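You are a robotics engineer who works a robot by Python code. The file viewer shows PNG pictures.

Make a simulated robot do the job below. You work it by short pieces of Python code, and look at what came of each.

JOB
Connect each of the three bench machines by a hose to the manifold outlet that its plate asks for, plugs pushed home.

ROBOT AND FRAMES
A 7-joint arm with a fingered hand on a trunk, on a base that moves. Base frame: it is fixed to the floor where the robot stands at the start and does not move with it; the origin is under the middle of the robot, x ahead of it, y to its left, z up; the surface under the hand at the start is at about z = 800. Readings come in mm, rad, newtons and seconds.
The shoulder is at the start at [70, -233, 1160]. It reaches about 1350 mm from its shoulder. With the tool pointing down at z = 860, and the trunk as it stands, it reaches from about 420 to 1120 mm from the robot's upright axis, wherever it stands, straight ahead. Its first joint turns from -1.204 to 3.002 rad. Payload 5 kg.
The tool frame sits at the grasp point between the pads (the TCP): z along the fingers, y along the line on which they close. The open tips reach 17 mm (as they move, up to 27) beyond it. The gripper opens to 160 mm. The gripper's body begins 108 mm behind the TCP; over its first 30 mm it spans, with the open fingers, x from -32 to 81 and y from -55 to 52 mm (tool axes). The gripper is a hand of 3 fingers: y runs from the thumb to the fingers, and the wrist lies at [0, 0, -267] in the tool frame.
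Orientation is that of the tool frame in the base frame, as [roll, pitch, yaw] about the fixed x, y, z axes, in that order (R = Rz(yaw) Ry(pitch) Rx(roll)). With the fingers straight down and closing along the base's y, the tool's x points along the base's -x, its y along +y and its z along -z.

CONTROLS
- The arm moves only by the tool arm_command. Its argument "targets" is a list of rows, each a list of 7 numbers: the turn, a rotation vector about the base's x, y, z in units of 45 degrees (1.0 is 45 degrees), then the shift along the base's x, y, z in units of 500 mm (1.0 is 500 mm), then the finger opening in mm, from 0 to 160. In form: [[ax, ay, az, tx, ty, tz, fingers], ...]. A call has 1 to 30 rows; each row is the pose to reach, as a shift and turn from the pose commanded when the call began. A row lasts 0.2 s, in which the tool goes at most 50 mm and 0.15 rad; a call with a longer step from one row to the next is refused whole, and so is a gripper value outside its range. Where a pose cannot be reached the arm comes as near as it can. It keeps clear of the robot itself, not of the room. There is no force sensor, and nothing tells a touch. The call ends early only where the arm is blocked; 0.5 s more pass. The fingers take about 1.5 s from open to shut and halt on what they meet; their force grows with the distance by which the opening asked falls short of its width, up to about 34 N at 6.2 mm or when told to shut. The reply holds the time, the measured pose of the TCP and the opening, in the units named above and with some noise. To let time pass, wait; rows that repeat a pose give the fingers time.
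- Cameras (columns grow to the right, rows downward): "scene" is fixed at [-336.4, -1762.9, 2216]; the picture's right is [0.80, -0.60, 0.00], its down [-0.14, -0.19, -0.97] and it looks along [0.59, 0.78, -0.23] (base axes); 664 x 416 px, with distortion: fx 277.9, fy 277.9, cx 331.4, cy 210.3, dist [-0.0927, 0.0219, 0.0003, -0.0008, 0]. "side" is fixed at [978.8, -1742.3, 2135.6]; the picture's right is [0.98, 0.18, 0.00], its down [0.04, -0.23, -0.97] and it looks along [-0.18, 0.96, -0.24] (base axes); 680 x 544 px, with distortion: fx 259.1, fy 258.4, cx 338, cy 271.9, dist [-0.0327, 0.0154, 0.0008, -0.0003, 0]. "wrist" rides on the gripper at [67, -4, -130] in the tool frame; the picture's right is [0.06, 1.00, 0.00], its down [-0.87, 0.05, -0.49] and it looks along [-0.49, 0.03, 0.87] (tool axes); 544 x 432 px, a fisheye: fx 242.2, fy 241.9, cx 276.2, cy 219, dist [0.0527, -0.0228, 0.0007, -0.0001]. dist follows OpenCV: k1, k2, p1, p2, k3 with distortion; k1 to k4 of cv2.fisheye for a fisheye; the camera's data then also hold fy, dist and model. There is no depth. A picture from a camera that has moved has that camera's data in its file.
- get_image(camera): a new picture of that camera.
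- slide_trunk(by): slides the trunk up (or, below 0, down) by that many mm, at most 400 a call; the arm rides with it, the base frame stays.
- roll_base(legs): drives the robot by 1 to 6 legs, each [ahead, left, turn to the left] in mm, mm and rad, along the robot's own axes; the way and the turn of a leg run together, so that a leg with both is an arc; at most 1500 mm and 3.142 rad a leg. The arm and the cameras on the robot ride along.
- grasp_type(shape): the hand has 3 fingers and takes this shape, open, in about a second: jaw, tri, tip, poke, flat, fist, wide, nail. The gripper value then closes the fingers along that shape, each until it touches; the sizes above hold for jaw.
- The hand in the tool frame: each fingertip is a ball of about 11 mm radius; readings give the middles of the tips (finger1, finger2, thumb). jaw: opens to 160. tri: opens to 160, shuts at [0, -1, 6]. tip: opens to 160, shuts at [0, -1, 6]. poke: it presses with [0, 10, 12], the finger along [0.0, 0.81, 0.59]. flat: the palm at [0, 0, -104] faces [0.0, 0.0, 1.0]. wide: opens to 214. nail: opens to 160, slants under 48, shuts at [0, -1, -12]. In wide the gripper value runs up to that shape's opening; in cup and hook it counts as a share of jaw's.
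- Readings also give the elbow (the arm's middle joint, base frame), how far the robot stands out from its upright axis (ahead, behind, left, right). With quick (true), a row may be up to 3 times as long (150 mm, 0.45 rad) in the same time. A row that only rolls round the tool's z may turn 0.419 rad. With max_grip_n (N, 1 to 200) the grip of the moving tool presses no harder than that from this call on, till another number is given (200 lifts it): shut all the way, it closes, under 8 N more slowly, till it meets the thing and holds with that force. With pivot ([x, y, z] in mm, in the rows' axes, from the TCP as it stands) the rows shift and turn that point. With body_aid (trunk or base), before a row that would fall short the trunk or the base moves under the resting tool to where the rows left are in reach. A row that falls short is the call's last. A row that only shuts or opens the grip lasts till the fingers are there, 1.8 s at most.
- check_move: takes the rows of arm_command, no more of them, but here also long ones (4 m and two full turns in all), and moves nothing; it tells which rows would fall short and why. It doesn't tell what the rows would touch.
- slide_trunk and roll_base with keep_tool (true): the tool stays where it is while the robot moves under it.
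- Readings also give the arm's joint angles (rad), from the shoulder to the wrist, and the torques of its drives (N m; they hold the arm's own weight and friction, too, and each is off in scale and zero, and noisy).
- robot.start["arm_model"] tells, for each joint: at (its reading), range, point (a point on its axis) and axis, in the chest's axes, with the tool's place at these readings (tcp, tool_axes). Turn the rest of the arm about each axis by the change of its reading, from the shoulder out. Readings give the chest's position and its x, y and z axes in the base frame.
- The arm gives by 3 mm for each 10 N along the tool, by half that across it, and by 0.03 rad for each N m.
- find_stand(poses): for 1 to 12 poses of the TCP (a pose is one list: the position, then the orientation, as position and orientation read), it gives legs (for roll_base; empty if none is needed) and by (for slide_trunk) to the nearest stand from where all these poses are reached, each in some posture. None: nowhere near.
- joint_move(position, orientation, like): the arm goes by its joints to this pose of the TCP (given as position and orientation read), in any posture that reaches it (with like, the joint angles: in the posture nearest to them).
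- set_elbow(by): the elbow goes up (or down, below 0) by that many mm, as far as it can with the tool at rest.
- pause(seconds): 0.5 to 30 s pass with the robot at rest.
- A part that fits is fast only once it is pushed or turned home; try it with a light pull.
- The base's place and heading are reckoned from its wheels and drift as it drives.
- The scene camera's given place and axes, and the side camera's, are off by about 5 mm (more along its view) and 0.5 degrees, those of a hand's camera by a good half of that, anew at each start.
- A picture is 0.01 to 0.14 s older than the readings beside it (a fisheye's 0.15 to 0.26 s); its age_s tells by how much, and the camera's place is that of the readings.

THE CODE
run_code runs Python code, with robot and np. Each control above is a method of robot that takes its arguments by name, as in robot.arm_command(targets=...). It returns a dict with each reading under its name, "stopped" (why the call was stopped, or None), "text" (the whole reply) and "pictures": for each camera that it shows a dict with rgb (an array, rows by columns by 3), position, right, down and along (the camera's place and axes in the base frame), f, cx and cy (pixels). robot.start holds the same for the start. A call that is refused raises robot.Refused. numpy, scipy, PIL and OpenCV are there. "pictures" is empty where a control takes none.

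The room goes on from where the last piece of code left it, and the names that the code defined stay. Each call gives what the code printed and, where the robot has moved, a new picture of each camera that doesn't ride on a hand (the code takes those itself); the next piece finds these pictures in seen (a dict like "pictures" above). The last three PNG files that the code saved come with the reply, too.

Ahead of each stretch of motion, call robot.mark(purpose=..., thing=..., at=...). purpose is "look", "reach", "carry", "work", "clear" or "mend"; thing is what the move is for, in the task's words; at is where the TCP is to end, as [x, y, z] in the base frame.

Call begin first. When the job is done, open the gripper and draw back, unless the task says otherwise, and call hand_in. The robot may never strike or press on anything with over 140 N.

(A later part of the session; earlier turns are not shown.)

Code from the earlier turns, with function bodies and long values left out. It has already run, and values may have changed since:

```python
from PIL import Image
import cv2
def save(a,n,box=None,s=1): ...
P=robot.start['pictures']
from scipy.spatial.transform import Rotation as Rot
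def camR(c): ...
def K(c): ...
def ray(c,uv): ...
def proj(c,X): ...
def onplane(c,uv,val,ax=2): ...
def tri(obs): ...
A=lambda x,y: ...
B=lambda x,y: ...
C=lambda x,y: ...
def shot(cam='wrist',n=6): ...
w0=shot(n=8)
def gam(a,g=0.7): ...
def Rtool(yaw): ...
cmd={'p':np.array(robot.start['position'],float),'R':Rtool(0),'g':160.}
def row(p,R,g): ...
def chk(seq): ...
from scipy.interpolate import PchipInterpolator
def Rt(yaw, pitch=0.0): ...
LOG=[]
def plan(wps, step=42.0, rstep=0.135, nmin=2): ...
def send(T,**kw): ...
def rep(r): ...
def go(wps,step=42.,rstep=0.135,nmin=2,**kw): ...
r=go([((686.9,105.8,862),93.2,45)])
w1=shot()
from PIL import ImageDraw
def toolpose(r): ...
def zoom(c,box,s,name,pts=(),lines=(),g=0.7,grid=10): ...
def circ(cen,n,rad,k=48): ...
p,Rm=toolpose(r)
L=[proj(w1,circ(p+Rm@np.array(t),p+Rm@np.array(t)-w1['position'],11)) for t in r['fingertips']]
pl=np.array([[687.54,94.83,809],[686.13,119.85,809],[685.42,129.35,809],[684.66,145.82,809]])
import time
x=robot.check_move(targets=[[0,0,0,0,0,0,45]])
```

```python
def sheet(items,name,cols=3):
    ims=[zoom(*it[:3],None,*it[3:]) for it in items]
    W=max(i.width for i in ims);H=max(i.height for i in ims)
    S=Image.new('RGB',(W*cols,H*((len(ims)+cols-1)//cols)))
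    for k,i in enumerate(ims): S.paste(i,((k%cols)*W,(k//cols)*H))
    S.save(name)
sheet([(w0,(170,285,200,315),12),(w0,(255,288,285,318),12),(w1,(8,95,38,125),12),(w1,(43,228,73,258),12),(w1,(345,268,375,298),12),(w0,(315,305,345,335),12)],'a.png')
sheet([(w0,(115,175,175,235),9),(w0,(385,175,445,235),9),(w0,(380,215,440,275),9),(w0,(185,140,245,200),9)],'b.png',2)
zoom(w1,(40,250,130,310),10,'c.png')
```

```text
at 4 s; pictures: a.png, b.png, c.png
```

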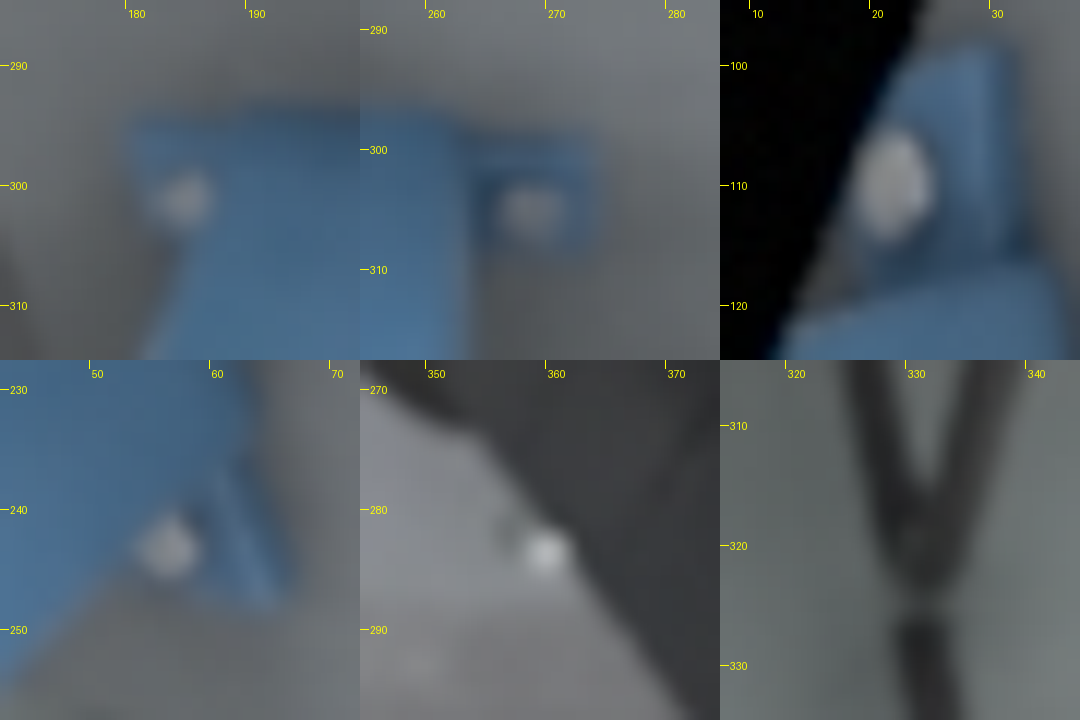

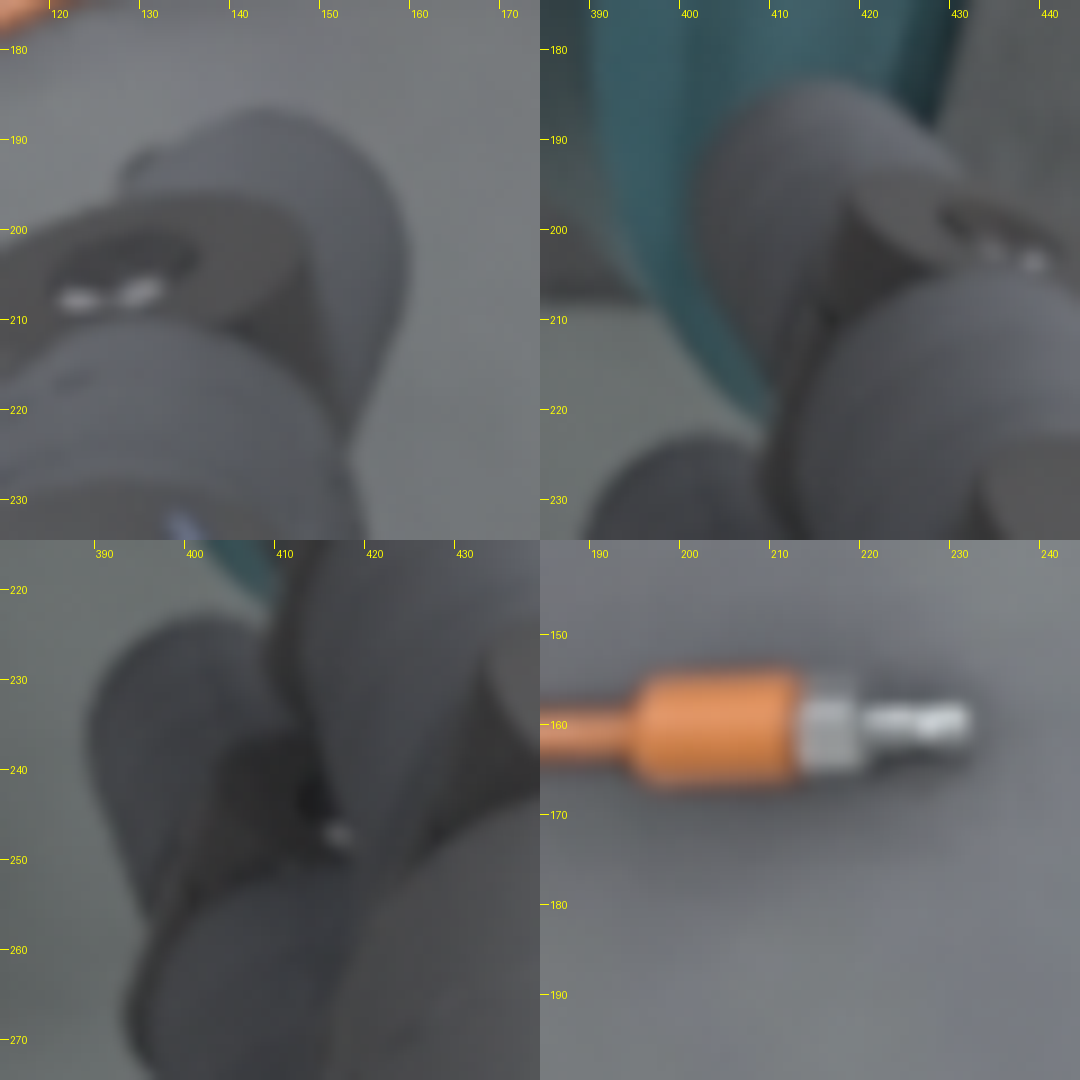

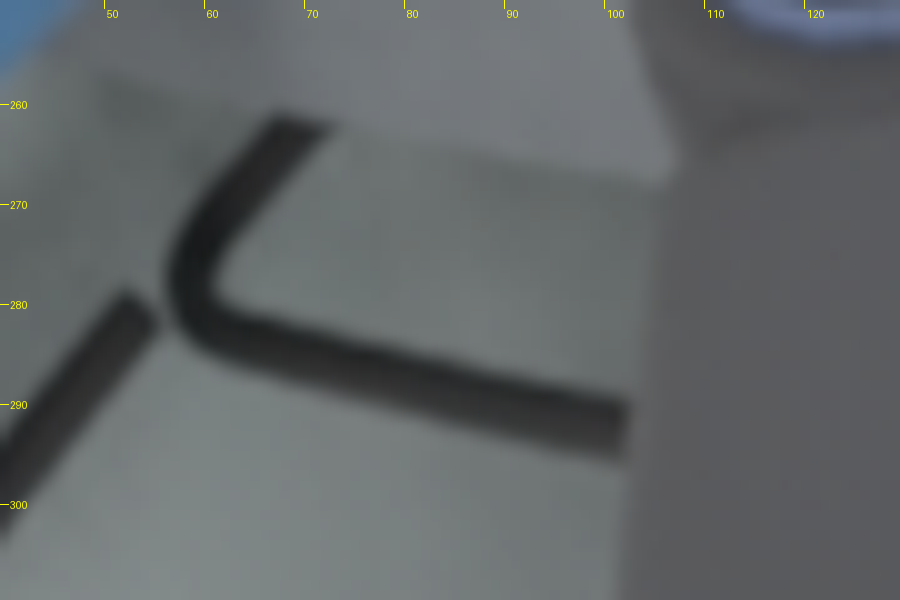

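```python
from scipy.optimize import least_squares
from scipy.ndimage import map_coordinates, gaussian_filter
def samp(c,uv):
    uv=np.array(uv,float); return np.stack([map_coordinates(c['rgbf'][...,k],[uv[...,1],uv[...,0]],order=3,mode='nearest') for k in range(3)],-1)
def arc(c,cen,r0,a0,a1,n=10,w=3.5):
    out=[]
    for a in np.radians(np.linspace(a0,a1,n)):
        rr=np.linspace(r0-w,r0+w,57); pts=np.array(cen)+np.outer(rr,[np.cos(a),np.sin(a)])
        v=samp(c,pts); g=np.linalg.norm(v[4:]-v[:-4],axis=1); out.append(pts[2+np.argmax(g)])
    return np.array(out)
Tn=np.array([67.,-4,-130])
Rn=np.array([[0.0625,0.998,-0.0009],[-0.8695,0.054,-0.4909],[-0.4899,0.0314,0.8712]]).T
U,S,Vt=np.linalg.svd(Rn);Rn=U@Vt
def tool_of(c):
    Rm=camR(c)@Rn.T; return np.array(c['position'])-Rm@Tn,Rm
def corr(c,m):
    p,Rm=tool_of(c); o=dict(c); o['position']=p+Rm@(Tn+m[:3]); M=Rm@Rot.from_rotvec(np.radians(m[3:6])).as_matrix()@Rn
    o['right'],o['down'],o['along']=M.T; o['tp']=p;o['tR']=Rm; return o
tipsobs=[(w0,(0,-92.4,5),arc(w0,(144.7,202.2),15.7,-110,10)),(w0,(15,90.5,6.8),arc(w0,(416.5,199.2),15.7,-190,-70)),(w0,(-15,90.7,7),arc(w0,(403.3,237),14.5,-190,-80)),
 (w1,(0,-34.2,4.8),arc(w1,(227,207.5),17.3,-95,30)),(w1,(15,33.2,6.2),arc(w1,(336.8,192.8),17.3,-230,-90)),(w1,(-15,33.1,6.4),arc(w1,(328.5,234.5),16,-230,-90))]
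F={'scrR':[(w0,(185,301.2)),(w1,(22.2,110))],'scrL':[(w0,(268.9,304.9)),(w1,(56.5,243.2))],'glue':[(w0,(218.1,311.4)),(w1,(21.8,203.5))],
 'oslv':[(w0,(204.3,160.4)),(w1,(282.2,184.5))],'otip':[(w0,(232.2,160)),(w1,(279.8,224.3))],'ytip':[(w0,(289,86.3)),(w1,(359,284.3))],'pipe':[(w0,(331.3,326.3)),(w1,(54,280))]}
def bundle(F,tipsobs,usetips=1.,verbose=True):
    names=list(F); X0=np.array([tri(F[n])[0] for n in names])
    cams=[];
    for n in names:
        for c,uv in F[n]:
            if not any(c is k for k in cams): cams.append(c)
    idx=lambda c:[i for i,k in enumerate(cams) if k is c][0]
    def res(x,show=False):
        m=x[:6];rb=x[6];X=x[7:7+3*len(names)].reshape(-1,3);D=x[7+3*len(names):].reshape(-1,3)
        out=list(m[:3]/3)+list(m[3:]/0.3)+[(rb-11)/0.5]
        cc=[corr(c,m) for c in cams]
        for n,Xi in zip(names,X):
            e=[proj(cc[idx(c)],Xi)-uv for c,uv in F[n]]; out+=list(np.ravel(e)/0.5)
            if show: print(n,Xi,np.round(np.ravel(e),1))
        for (c,t,pts),dd in zip(tipsobs,D):
            k=corr(c,m); v=k['tp']+k['tR']@(np.array(t)+dd)-k['position']; d=ray(k,pts)
            e=np.linalg.norm(np.cross(d,v),axis=1)-rb; out+=list(usetips*e/0.6)+list(dd/0.4)
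            if show: print(t,dd,e.round(1))
        return np.array(out)
    s=least_squares(res,np.r_[np.zeros(6),11,X0.ravel(),np.zeros(3*len(tipsobs))])
    if verbose:
        res(s.x,True); print('mount',s.x[:7],'sd',np.sqrt(np.diag(np.linalg.inv(s.jac.T@s.jac)))[:7],'cost',s.cost)
    return s.x[:6],dict(zip(names,s.x[7:7+3*len(names)].reshape(-1,3)))
np.set_printoptions(precision=2,suppress=True,linewidth=160)
bundle(F,tipsobs,0.)
MT,XS=bundle(F,tipsobs)
print(tool_of(w0)[0],tool_of(w1)[0])
```

```text
scrR [955.11  39.17 814.91] [ 0.  -0.1 -0.1 -0. ]
scrL [947.52 201.24 814.31] [-0.   0.1  0.1 -0. ]
glue [912.78 118.22 864.87] [ 0.  -0.1 -0.   0. ]
oslv [682.48 105.11 813.37] [ 0.2  0.3  0.2 -0.1]
otip [680.15 141.95 813.31] [-0.2 -0.3 -0.2  0.1]
ytip [585.09 208.11 812.11] [-0. -0. -0.  0.]
pipe [1107.21  365.84  747.05] [-0.  0.  0. -0.]
(0, -92.4, 5) [0. 0. 0.] [0.5 0.8 0.5 0.4 0.3 0.3 0.2 0.3 0.3 0.3]
(15, 90.5, 6.8) [0. 0. 0.] [-0.7 -0.8 -0.1 -1.4 -1.3 -1.5 -1.2 -1.2 -1.  -1. ]
(-15, 90.7, 7) [0. 0. 0.] [-0.4 -0.8 -1.1 -1.5 -1.7 -2.  -2.2 -2.2 -2.  -2.2]
(0, -34.2, 4.8) [0. 0. 0.] [ 0.3  0.5  0.3  0.  -0.   0.1 -0.   0.1  0.5  0.7]
(15, 33.2, 6.2) [0. 0. 0.] [-0.4 -0.1 -0.3 -0.4 -0.5 -0.5 -0.5 -0.5 -0.9 -1.3]
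(-15, 33.1, 6.4) [0. 0. 0.] [ 0.3  0.2 -0.  -0.  -0.5 -0.8 -1.1 -1.4 -1.8 -1.6]
mount [ 2.17 -3.22 -0.01  0.07  0.17  0.08 11.  ] sd [1.91 0.94 3.   0.19 0.21 0.29 0.5 ] cost 1.828089226399722
scrR [955.22  41.32 815.23] [ 0.1 -0.1 -0.1 -0. ]
scrL [946.31 202.77 814.57] [-0.   0.2  0.1 -0. ]
glue [912.56 119.82 864.76] [ 0.  -0.1 -0.1  0. ]
oslv [683.05 104.7  813.31] [ 0.2  0.3  0.2 -0.1]
otip [680.42 141.43 813.11] [-0.1 -0.3 -0.2  0.1]
ytip [585.03 206.71 811.56] [ 0.  0.  0. -0.]
pipe [1103.35  367.61  748.14] [-0.   0.2  0.1 -0. ]
(0, -92.4, 5) [0.16 0.16 0.15] [ 0.1  0.4  0.1  0.  -0.1 -0.  -0.   0.1  0.2  0.3]
(15, 90.5, 6.8) [ 0.08 -0.13  0.11] [-0.3 -0.1  0.9 -0.3 -0.  -0.1  0.2  0.   0.1 -0.1]
(-15, 90.7, 7) [-0.36  0.21 -0.32] [-0.1 -0.1 -0.  -0.1 -0.  -0.1 -0.2 -0.2 -0.1 -0.5]
(0, -34.2, 4.8) [0.21 0.03 0.07] [ 0.4  0.5  0.2 -0.1 -0.2 -0.1 -0.2 -0.2  0.3  0.4]
(15, 33.2, 6.2) [ 0.11 -0.2   0.11] [-0.5 -0.  -0.   0.1  0.2  0.3  0.3  0.3 -0.2 -0.6]
(-15, 33.1, 6.4) [-0.25  0.02 -0.13] [-0.3 -0.1 -0.1  0.3  0.1  0.1  0.  -0.1 -0.5 -0.4]
mount [ 2.25 -3.94  0.9   0.19  0.16 -0.39 10.88] sd [0.51 0.59 0.6  0.16 0.14 0.15 0.19] cost 10.907989981947892
[664.79 200.8  984.99] [684.52 105.47 863.09]
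at 4 s; pictures: none, as the robot has not moved
```

```python
def look(name='c.png',n=6):
    c=shot(n=n); k=corr(c,MT); k['raw']=c
    e=np.degrees((Rot.from_matrix(k['tR'])*cmd['R'].inv()).as_rotvec())
    print('tool',k['tp'],'err',k['tp']-cmd['p'],'rot',e)
    if name: save(gam(c['rgbf']),name,None,2)
    return k
u=np.array([np.cos(np.radians(94.1)),np.sin(np.radians(94.1)),0])
tgt=np.array([683.05,104.7,822.3])-1.5*u+np.array([0.5,0,0])*-1
off=tool_of(w1)[0]-cmd['p']
print(tgt,off)
r=go([(tgt-off,94.1,36)],step=16)
k2=look()
zoom(k2,(200,150,370,270),7,'a.png',proj(k2,np.array([XS['oslv'],XS['otip']])))
```

```text
[682.66 103.2  822.3 ] [-2.38 -0.33  1.09]
t 5.3 stop None cmd [685.04 103.53 821.21] err [-2.74  0.97  0.59] roterr deg [-0.12  0.03  0.01] grip 35.3
   tips [[14.9, 29.2, 6.8], [-14.5, 28.3, 7.3], [0.2, -29.1, 5.0]] q [2.073, 0.082, -2.173, 1.836, -0.918, 0.346, 0.073] tau [45.98, 6.27, 11.04, -7.16, 0.59, -0.11, -0.21]
tool [683.15 104.45 821.51] err [-1.89  0.91  0.3 ] rot [-0.09  0.03  0.  ]
at 5 s; pictures: scene, side, c.png, a.png
```

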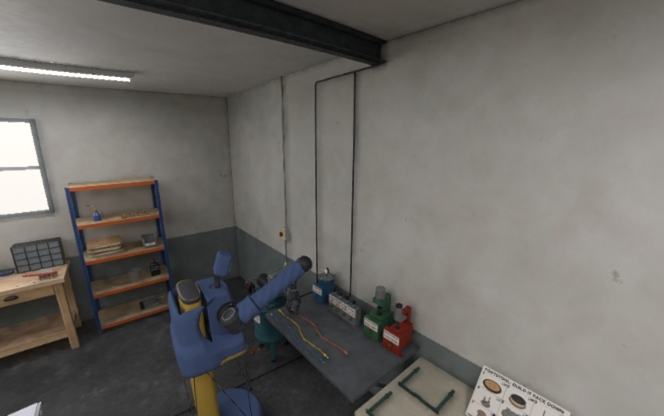

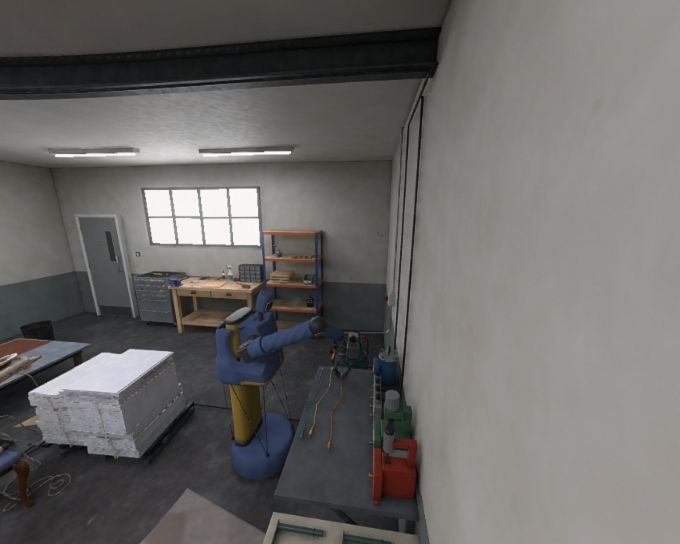

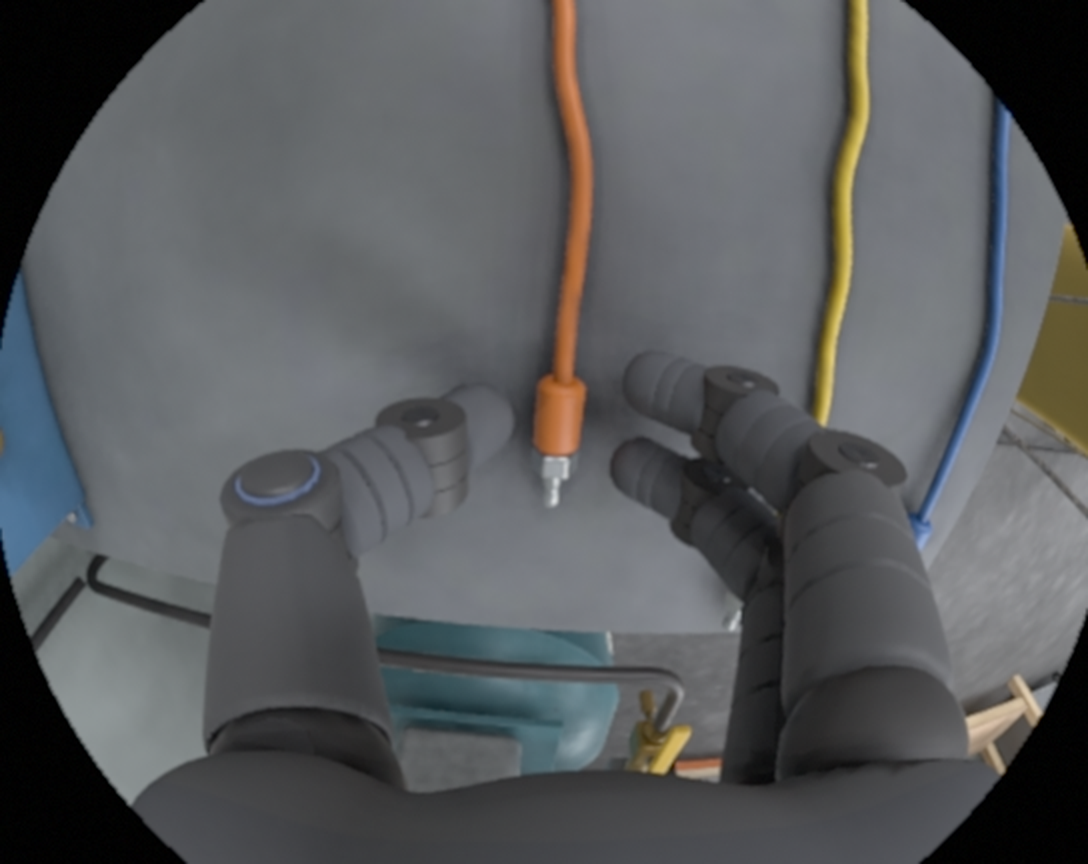

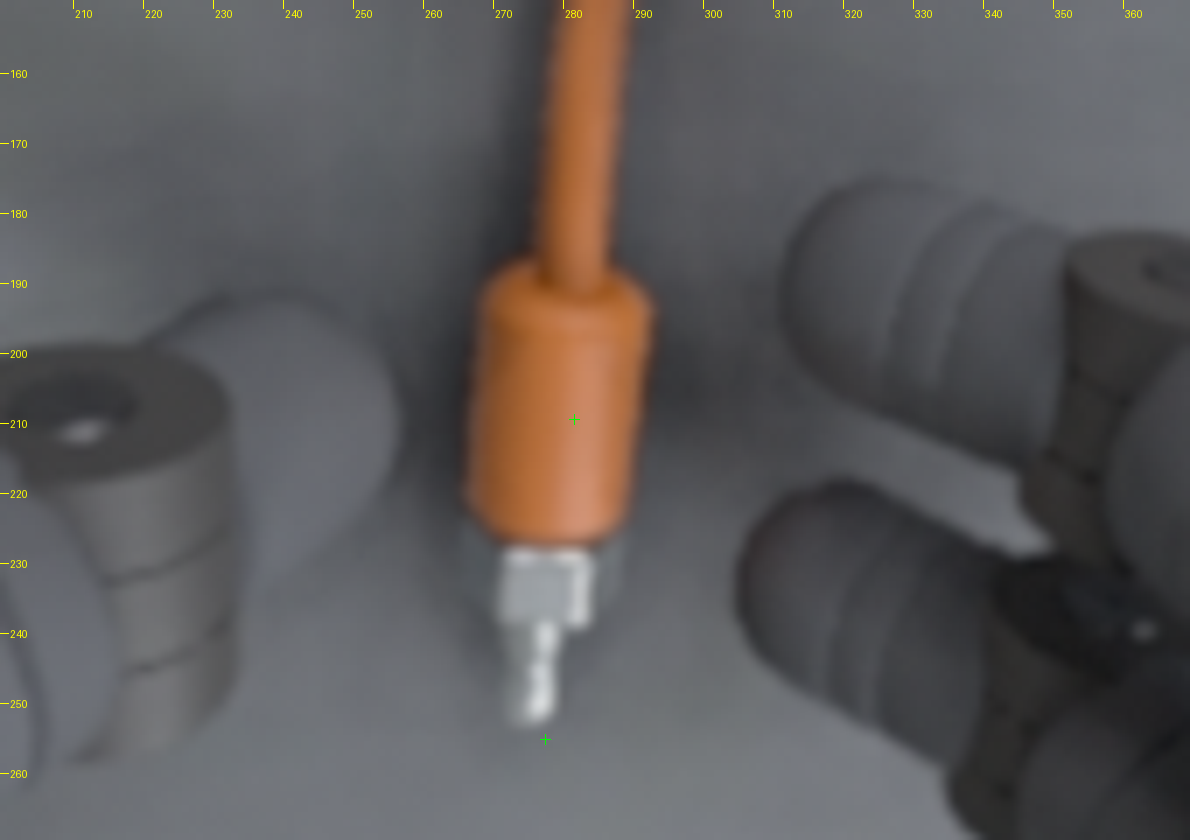

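```python
w2=k2['raw']
sheet([(w2,(22,243,52,273),12),(w2,(350,297,380,327),12),(w2,(28,275,58,305),12),(w2,(445,250,475,280),12)],'a.png',2)
def orange_mask(c):
    a=c['rgbf']; return (a[...,0]-a[...,2])
def hull_res(c,cen,ax,rad,L,pts,ch=1.0):
    ax=ax/np.linalg.norm(ax)
    Pn=np.vstack([circ(cen+ax*s*(L/2-d),ax,rr) for s in(-1,1) for d,rr in((0,rad-ch),(ch,rad))])
    H=cv2.convexHull((proj(c,Pn)*100).astype(np.float32))[:,0,:].astype(float)/100
    E=np.roll(H,-1,0)-H; ln=np.linalg.norm(E,axis=1); ok=ln>1e-6;H=H[ok];E=E[ok]/ln[ok,None]
    N=np.c_[E[:,1],-E[:,0]]
    if ((H.mean(0)-H[0])@N[0])>0: N=-N
    return np.max(np.einsum('ijk,jk->ij',pts[:,None,:]-H[None],N),1),H
def colour_contour(c,seed,fn,R=30,n=72):
    pts=[]
    for a in np.linspace(0,2*np.pi,n,endpoint=False):
        rr=np.arange(0,R,0.1); pp=np.array(seed)+np.outer(rr,[np.cos(a),np.sin(a)]); v=fn(samp(c,pp))
        j=np.where(v<0.25*v[0])[0]
        if len(j)==0: continue
        j=j[0]; lo=max(0,j-30); top=v[lo]; bot=v[min(j+15,len(v)-1)]
        k=lo+np.where(v[lo:]<(top+bot)/2)[0][0]; pts.append(pp[k])
    return np.array(pts)
fo=lambda v:v[...,0]-v[...,2]
cs=[(w0,colour_contour(w0,(204.3,160.4),fo,14)),(w1,colour_contour(w1,(282.2,184.5),fo,20)),(w2,colour_contour(w2,(279.2,207.2),fo,25))]
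def rs(x):
    ax=np.array([np.cos(x[3]),np.sin(x[3]),0]); 
    return np.concatenate([hull_res(corr(c,MT),x[:3],ax,x[4],x[5],p)[0] for c,p in cs])
s=least_squares(rs,[683,104.7,813,np.radians(94),8,25],loss='soft_l1',f_scale=0.3,diff_step=1e-4)
print(s.x,np.degrees(s.x[3]),np.median(abs(s.fun)))
x=s.x;ax=np.array([np.cos(x[3]),np.sin(x[3]),0])
its=[]
for c,p in cs:
    H=hull_res(corr(c,MT),x[:3],ax,x[4],x[5],p)[1]; m=H.mean(0).astype(int)
    its.append((c,(m[0]-25,m[1]-25,m[0]+25,m[1]+25),8,p,[np.vstack([H,H[:1]])]))
sheet(its,'b.png')
```

```text
[683.77 104.77 810.56   1.65   7.52  23.  ] 94.78237025989085 0.9295018401421569
at 5 s; pictures: a.png, b.png
```

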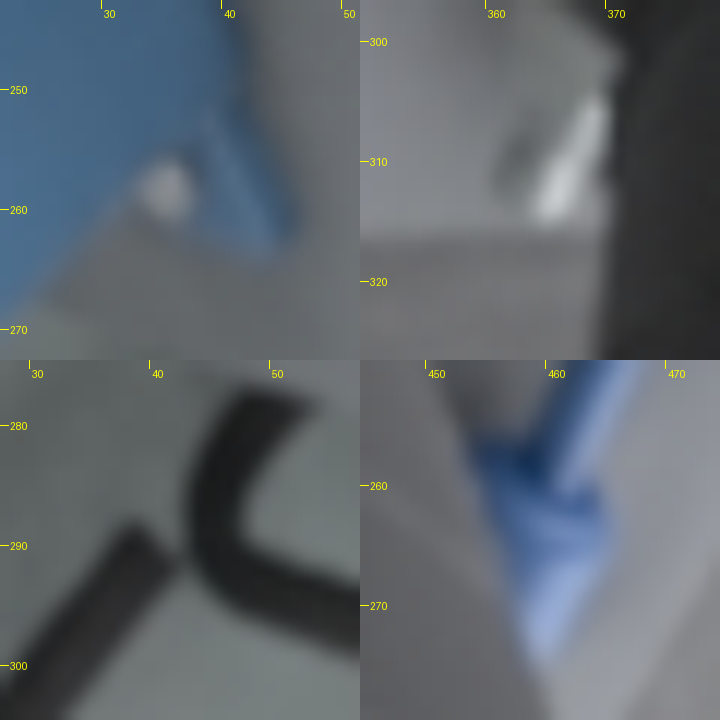

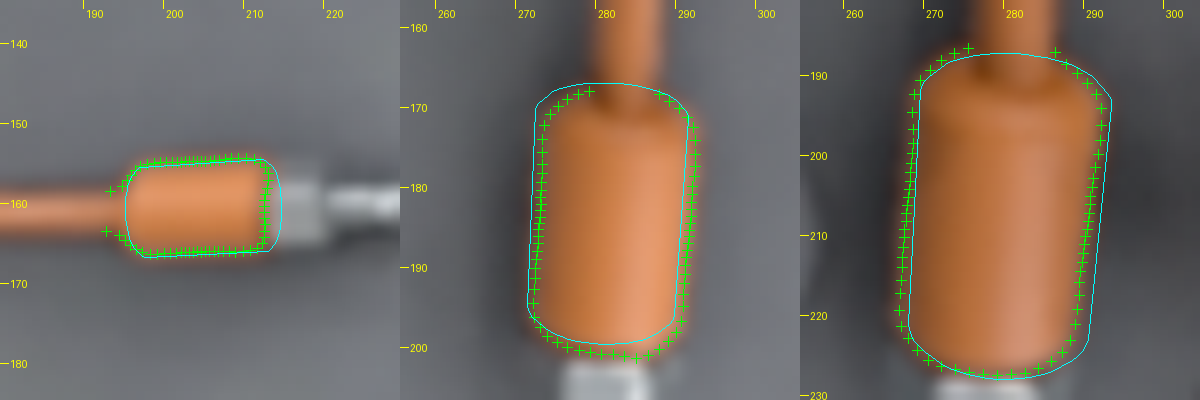

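```python
F['scrL'].append((w2,(35.4,258.5)));F['ytip'].append((w2,(364.2,314.3)));F['pipe'].append((w2,(40.6,290)))
F['oslv'].append((w2,(279.2,207.2)));F['otip'].append((w2,(275.6,251.6)))
tipsobs+=[(w2,(0,-29.2,5),arc(w2,(239.3,208.3),17.3,-95,30)),(w2,(15,28.8,6.6),arc(w2,(328,192),17.3,-230,-90)),(w2,(-15,28.5,6.8),arc(w2,(320.5,234),16,-230,-90))]
def corr2(c,m,dv):
    k=corr(c,m); Rv=Rot.from_rotvec(np.radians(dv[3:])).as_matrix()
    k['position']=k['tp']+dv[:3]+Rv@(k['position']-k['tp']); k['tp']=k['tp']+dv[:3]; k['tR']=Rv@k['tR']
    k['right'],k['down'],k['along']=(Rv@camR(k)).T; return k
def bundle(F,tipsobs,sp=0.6,sr=0.06,verbose=True):
    names=list(F); X0=np.array([tri(F[n])[0] for n in names]); cams=[]
    for n in names:
        for c,uv in F[n]:
            if not any(c is k for k in cams): cams.append(c)
    idx=lambda c:[i for i,k in enumerate(cams) if k is c][0]
    a=7+3*len(names);b=a+3*len(tipsobs)
    def res(x,show=False):
        m=x[:6];rb=x[6];X=x[7:a].reshape(-1,3);D=x[a:b].reshape(-1,3);V=x[b:].reshape(-1,6)
        out=list(m[:3]/3)+list(m[3:]/0.3)+[(rb-11)/0.5]+list(V[:,:3].ravel()/sp)+list(V[:,3:].ravel()/sr)
        cc=[corr2(c,m,v) for c,v in zip(cams,V)]
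        if show: print('views',V)
        for n,Xi in zip(names,X):
            e=[proj(cc[idx(c)],Xi)-uv for c,uv in F[n]]; out+=list(np.ravel(e)/0.4)
            if show: print(n,Xi,np.round(np.ravel(e),1))
        for (c,t,pts),dd in zip(tipsobs,D):
            k=corr(c,m); v=k['tp']+k['tR']@(np.array(t)+dd)-k['position']; d=ray(k,pts)
            e=np.linalg.norm(np.cross(d,v),axis=1)-rb; out+=list(e/0.6)+list(dd/0.4)
        return np.array(out)
    s=least_squares(res,np.r_[np.zeros(6),11,X0.ravel(),np.zeros(3*len(tipsobs)+6*len(cams))])
    if verbose:
        res(s.x,True); sd_=np.sqrt(np.diag(np.linalg.inv(s.jac.T@s.jac))); print('mount',s.x[:7],'sd',sd_[:7],'cost',s.cost,'sdX',sd_[7:a].reshape(-1,3).mean(0))
    return s.x[:6],dict(zip(names,s.x[7:a].reshape(-1,3))),s.x[b:].reshape(-1,6)
bundle(F,tipsobs,0.02,0.005)
MT,XS,V=bundle(F,tipsobs,0.6,0.06)
k=corr2(w2,MT,V[2]); print('sleeve in tool',(XS['oslv']-k['tp'])@k['tR'],(XS['otip']-k['tp'])@k['tR'])
```

```text
views [[ 0.    0.    0.    0.   -0.    0.  ]
 [ 0.01 -0.01 -0.01 -0.    0.   -0.  ]
 [-0.01  0.01  0.01  0.   -0.    0.  ]]
scrR [956.99  41.52 812.99] [-0.1  0.2  0.1  0. ]
scrL [949.97 204.8  809.37] [ 0.4 -0.   0.5 -1.  -0.6  0.8]
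glue [913.47 120.39 863.21] [-0.1  0.2  0.1 -0. ]
oslv [683.7  104.83 809.77] [ 0.5  0.6 -1.  -0.9  1.1  0.6]
otip [680.87 141.84 808.85] [ 0.2 -0.3 -1.2 -1.4  0.9  1.1]
ytip [584.26 207.66 808.08] [ 0.3  0.2 -1.  -1.   1.1  0.7]
pipe [1108.74  372.11  741.94] [ 0.1 -0.   0.1 -0.5 -0.1  0.4]
mount [ 2.32 -4.38  0.89  0.03  0.3  -0.52 11.18] sd [0.46 0.45 0.54 0.12 0.11 0.14 0.15] cost 83.76575775775908 sdX [1.31 0.96 1.44]
views [[ 0.24  0.5  -0.11  0.02 -0.01  0.01]
 [ 0.61 -0.44 -1.   -0.02  0.02 -0.  ]
 [-0.85 -0.06  1.11  0.01 -0.02 -0.  ]]
scrR [958.4   40.38 811.83] [ 0. -0. -0. -0.]
scrL [949.91 203.75 810.28] [ 0.1 -0.   0.4 -0.2 -0.4  0.1]
glue [915.19 119.63 862.02] [ 0. -0. -0.  0.]
oslv [683.7  104.64 810.29] [ 0.2  0.4  0.   0.1  0.2 -0.1]
otip [681.   141.59 809.4 ] [-0.1 -0.4 -0.3 -0.3  0.   0.3]
ytip [584.83 207.59 808.52] [ 0.1  0.1 -0.1 -0.   0.2 -0. ]
pipe [1108.45  370.09  743.69] [-0.   0.1  0.1  0.1 -0.  -0.1]
mount [ 2.56 -4.17  1.13  0.12  0.19 -0.36 11.24] sd [0.52 0.51 0.58 0.15 0.16 0.15 0.15] cost 38.94968734485514 sdX [1.7 1.2 1.8]
sleeve in tool [-0.16 -1.42 12.32] [-37.22  -1.37  13.17]
at 5 s; pictures: none, as the robot has not moved
```

```python
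Rm=cmd['R'].as_matrix()
p=cmd['p']+Rm@np.array([1.2,-0.7,3.0])
r=send([list(p)+[94.1,30,0],list(p)+[94.1,0,0]])
k3=look()
zoom(k3,(200,150,370,270),7,'a.png')
```

```text
t 7.0 stop None cmd [685.82 102.39 818.21] err [-2.52 -0.19  0.69] roterr deg [-0.12  0.03  0.01] grip 9.3
   tips [[15.6, 10.1, 5.5], [-15.3, 13.5, 5.9], [0.4, -14.6, 2.6]] q [2.068, 0.084, -2.175, 1.838, -0.916, 0.34, 0.072] tau [45.79, 6.55, 11.13, -6.57, 0.4, -0.5, -0.13]
tool [684.03 103.17 818.28] err [-1.8   0.79  0.07] rot [0.06 0.06 0.02]
at 7 s; pictures: scene, side, c.png, a.png
```

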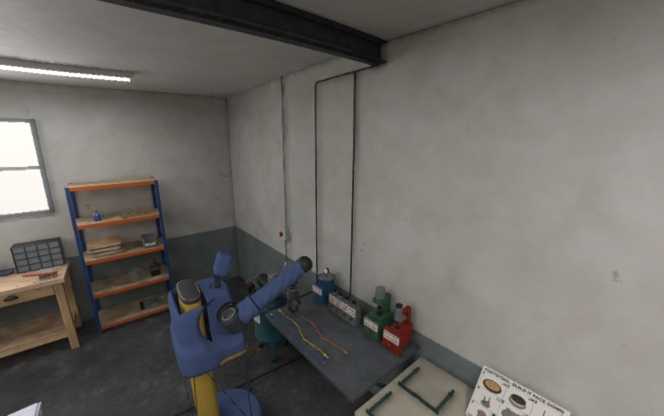

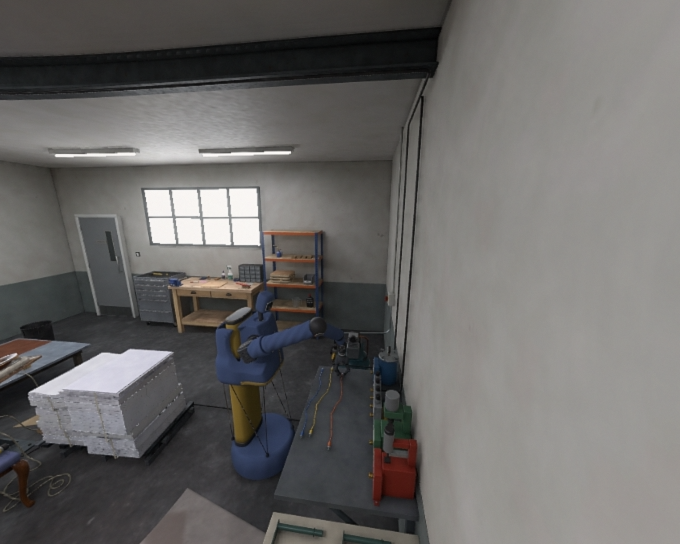

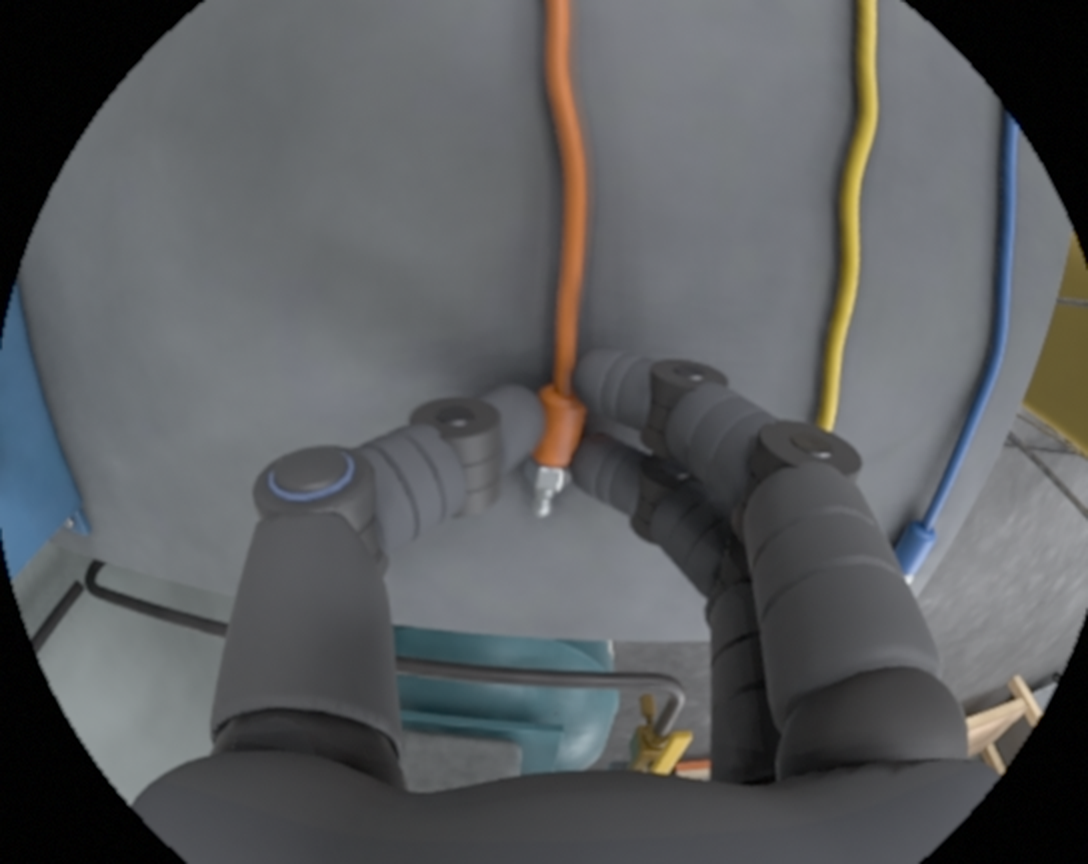

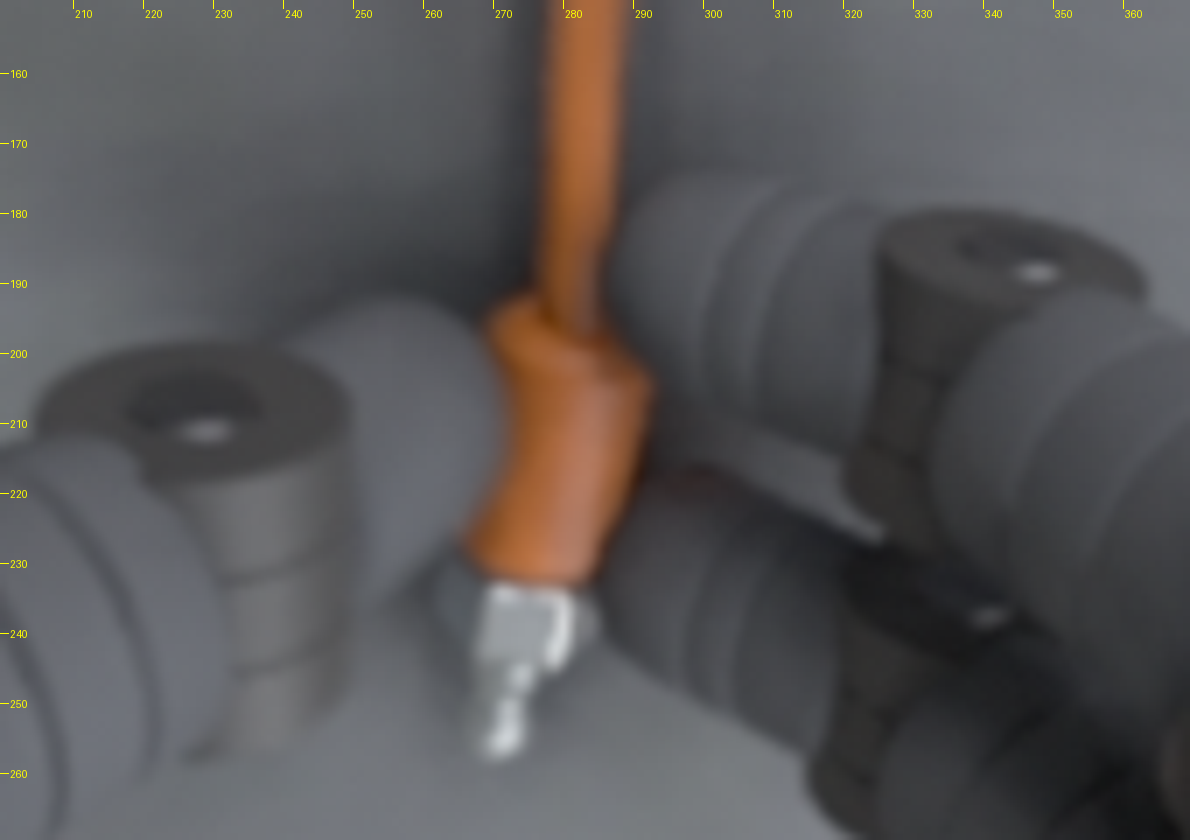

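```python
robot.mark(purpose='carry',thing='orange hose plug to the glue pot',at=[860,117,871])
p=cmd['p'].copy()
r=go([(p+[0,0,14],94.1,0),(p+[14,-2,45],86,0)],step=14)
k4=look()
zoom(k4,(200,150,370,270),7,'a.png')
```

```text
t 8.8 stop None cmd [699.82 100.39 863.21] err [-0.92  0.81  1.69] roterr deg [0.12 0.08 0.09] grip 0.0
   tips [[15.3, 3.8, 5.2], [-15.2, 3.5, 4.9], [0.2, -3.9, 2.1]] q [2.108, 0.105, -2.143, 1.813, -0.955, 0.4, 0.176] tau [44.29, 5.28, 12.76, -8.18, 0.27, -0.27, 0.02]
tool [698.18 101.65 864.37] err [-1.65  1.27  1.16] rot [0.32 0.05 0.07]
at 9 s; pictures: scene, side, c.png, a.png
```

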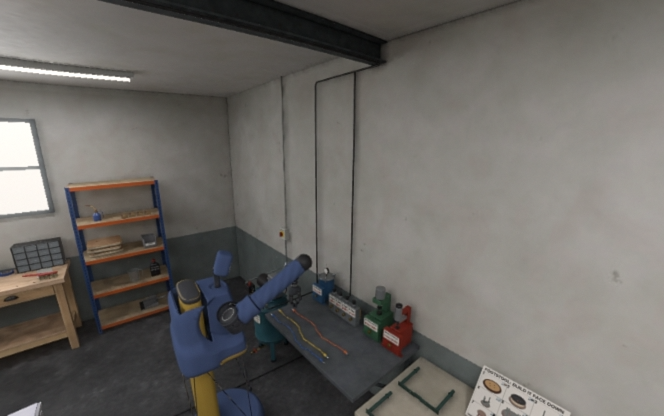

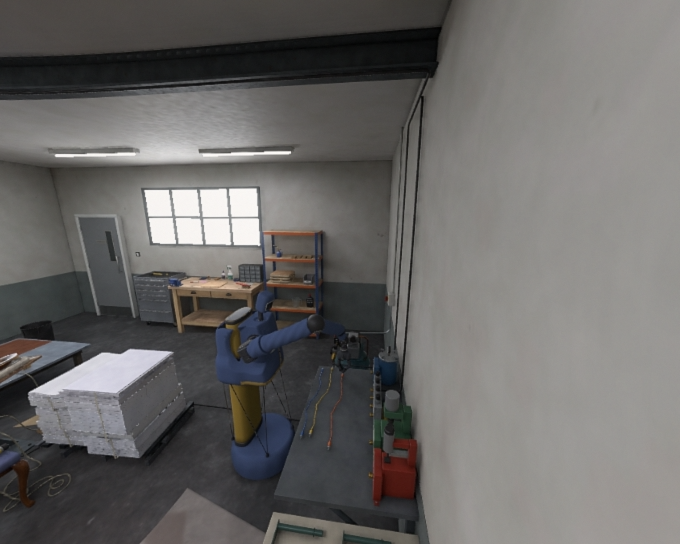

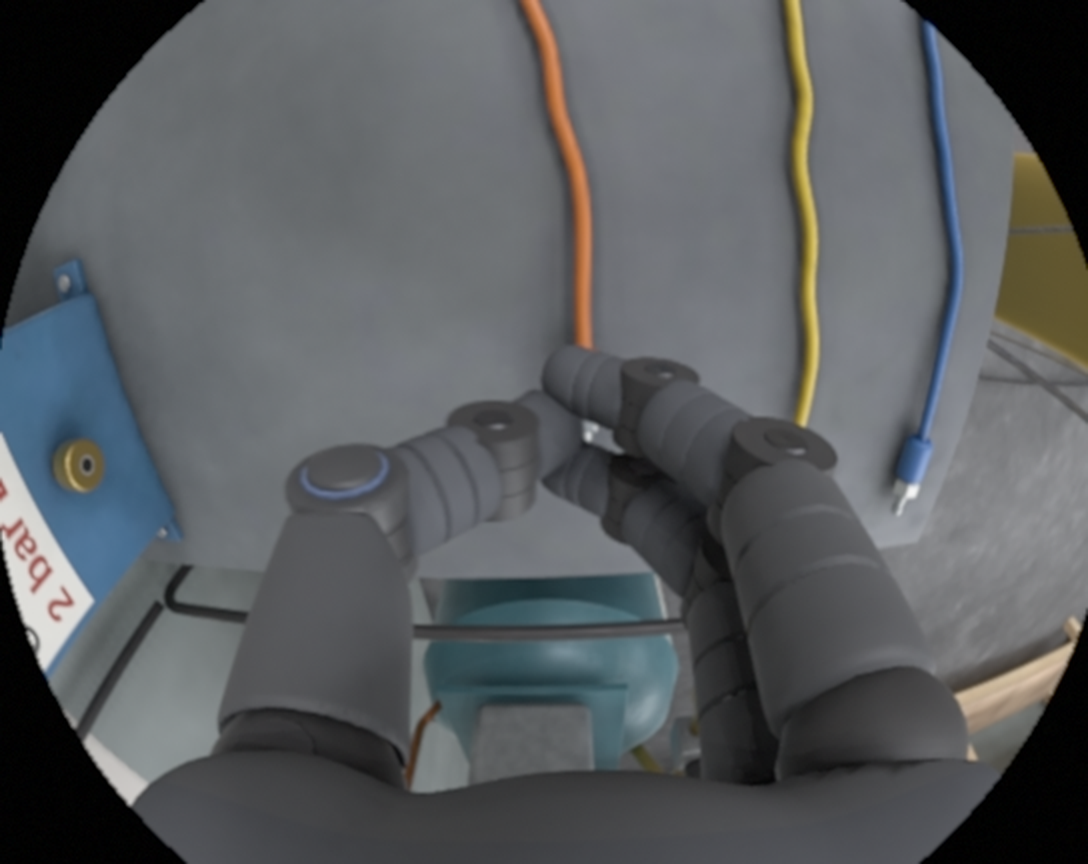

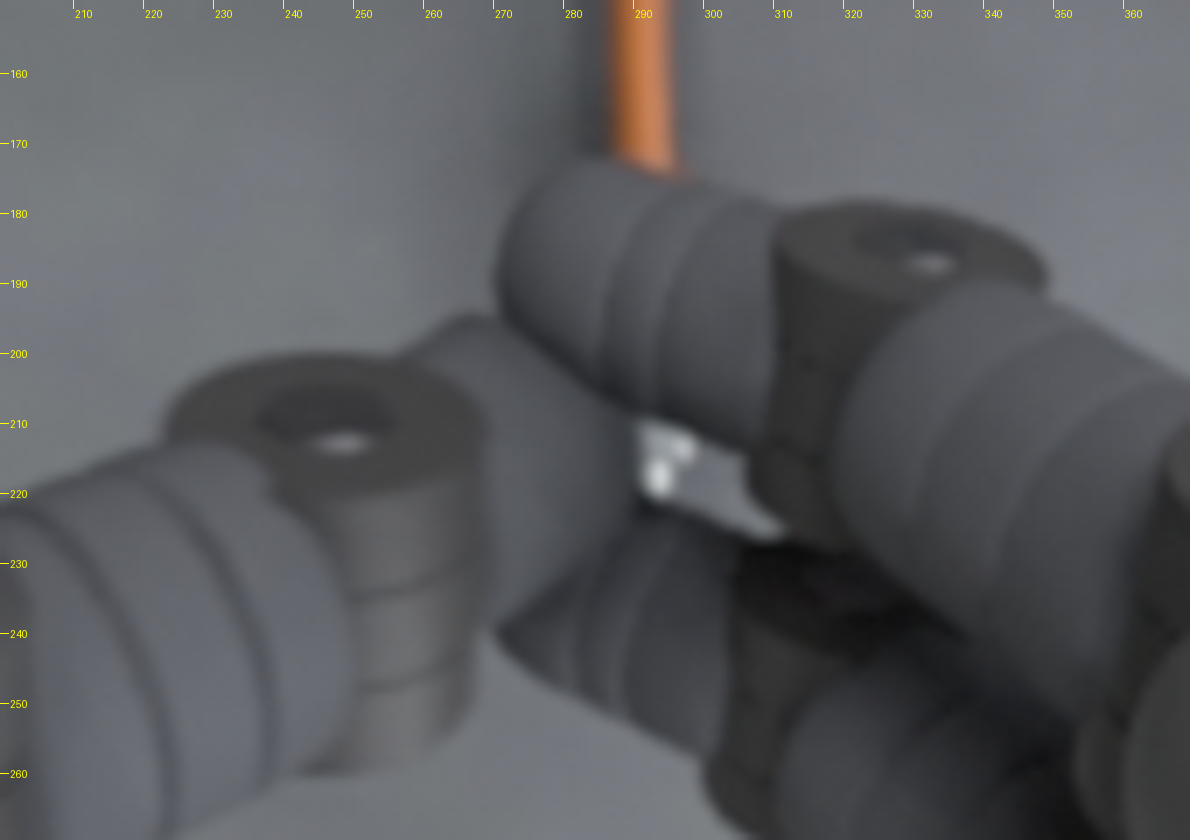

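```python
robot.mark(purpose='mend',thing='left plug of the orange hose',at=[684,104,805])
r=robot.grasp_type(shape='nail'); print(r['text'])
cmd['g']=float(r['grip_width'])
k5=look()
```

```text
time_s: 9.9
position: [698.7, 101.2, 864.8]
orientation: [3.14, 0.002, -1.639]
grip_width: 160.0
shape: nail
fingertips: [[15.5, 87.2, 7.5], [-15.5, 85.1, 8.7], [0.6, -85.7, 7.2]]
joint angles: [2.108, 0.105, -2.143, 1.813, -0.955, 0.4, 0.176]
joint torques: [46.65, 6.6, 12.99, -8.71, 0.25, -0.01, -0.09]
elbow: [564.2, -258.9, 1430.7]
trunk travel left (down, up): [-550.0, 390.0]
robot x, y, heading: [1.5, 1.0, 0.004]
stands out: [800.0, 280.0, 280.0, 349.0]
chest position: [6.7, -1.7, 1160.4]
chest axes: [[1.0, 0.0, -0.0047], [0.0, 1.0, 0.0016], [0.0047, -0.0016, 1.0]]
tool [697.98 101.7  864.36] err [-1.85  1.31  1.15] rot [0.3  0.05 0.09]
at 10 s; pictures: scene, side, c.png
```

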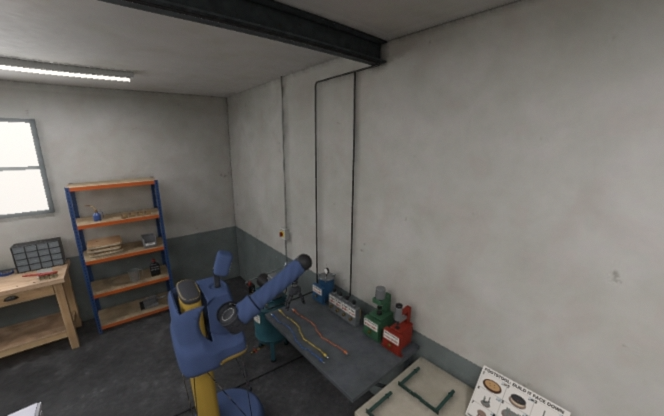

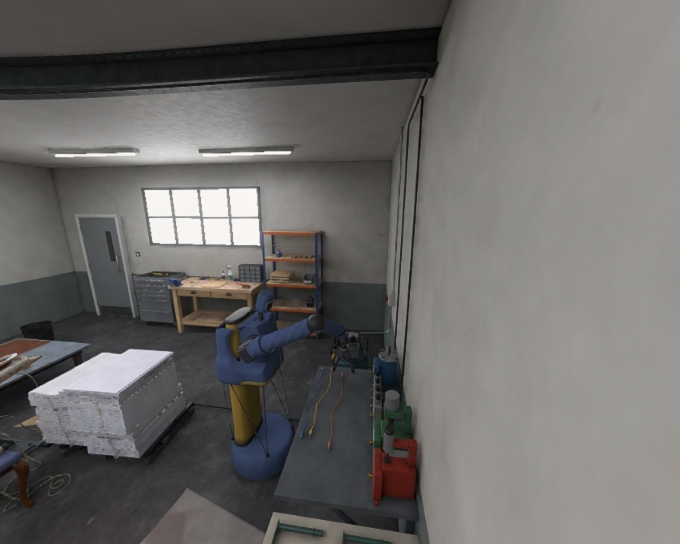

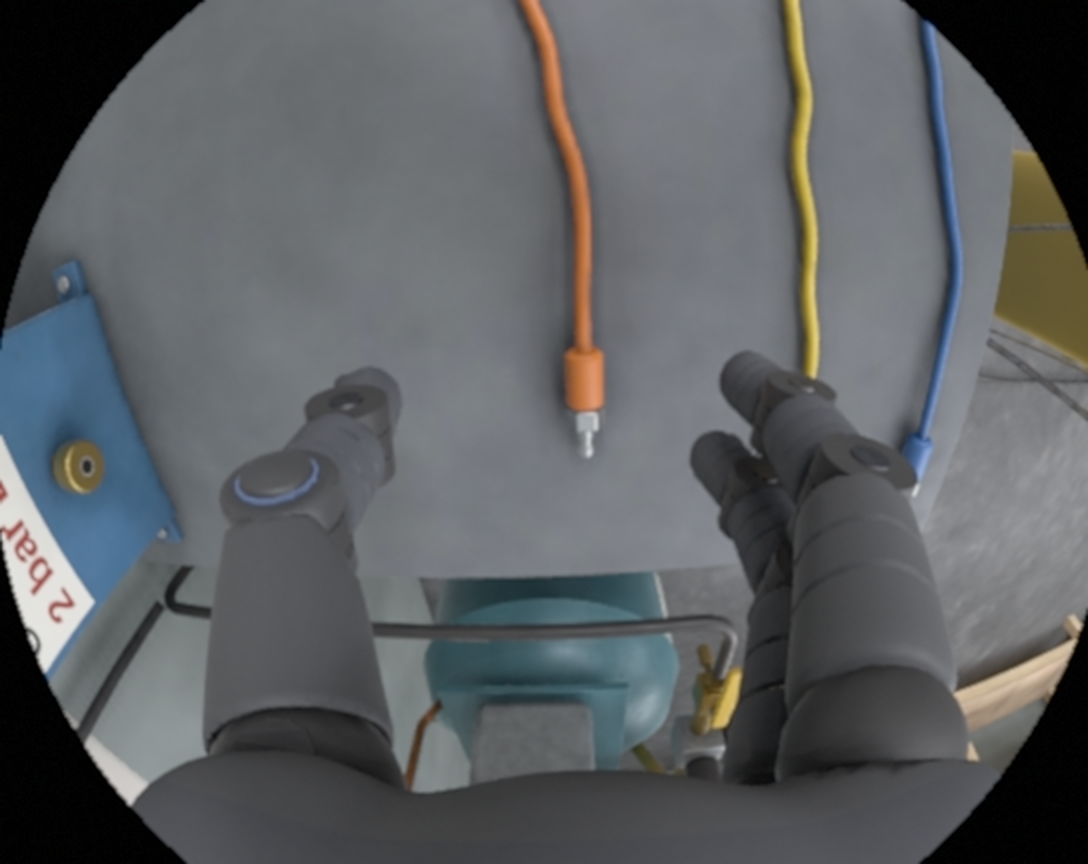

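```python
def fit_sleeve(k,seed,fn,z=808.5,yaw0=90,R=24,rad=7.8,L=23.5,name='b.png',freez=False):
    pts=colour_contour(k,seed,fn,R)
    X0=onplane(k,seed,z)
    def rs(x):
        ax=np.array([np.cos(x[2]),np.sin(x[2]),0]); return hull_res(k,np.r_[x[:2],z],ax,x[3],x[4],pts,1.3)[0]
    s=least_squares(rs,[X0[0],X0[1],np.radians(yaw0),rad,L],loss='soft_l1',f_scale=0.3,diff_step=1e-4)
    x=s.x; ax=np.array([np.cos(x[2]),np.sin(x[2]),0]); cen=np.r_[x[:2],z]
    H=hull_res(k,cen,ax,x[3],x[4],pts,1.3)[1]; m=H.mean(0).astype(int)
    zoom(k,(m[0]-50,m[1]-50,m[0]+50,m[1]+50),8,name,list(proj(k,np.array([cen+ax*t for t in(22,38)]))),[np.vstack([H,H[:1]])])
    print('sleeve',cen,'yaw',np.degrees(x[2]),'r',x[3],'L',x[4],'res',np.median(abs(s.fun)))
    return cen,np.degrees(x[2])
cen,yw=fit_sleeve(k5,(292,189),fo)
print(onplane(k5,(292.8,228),808.5))
sheet([(k5,(17,127,47,157),12),(k5,(66,251,96,281),12),(k5,(28,218,58,248),12),(k5,(65,288,95,318),12)],'a.png',2)
```

```text
sleeve [688.35 106.9  808.5 ] yaw 93.36083586760012 r 7.442499722255746 L 24.012657038738595 res 0.06757152865474325
[686.6  144.64 808.5 ]
at 10 s; pictures: b.png, a.png
```

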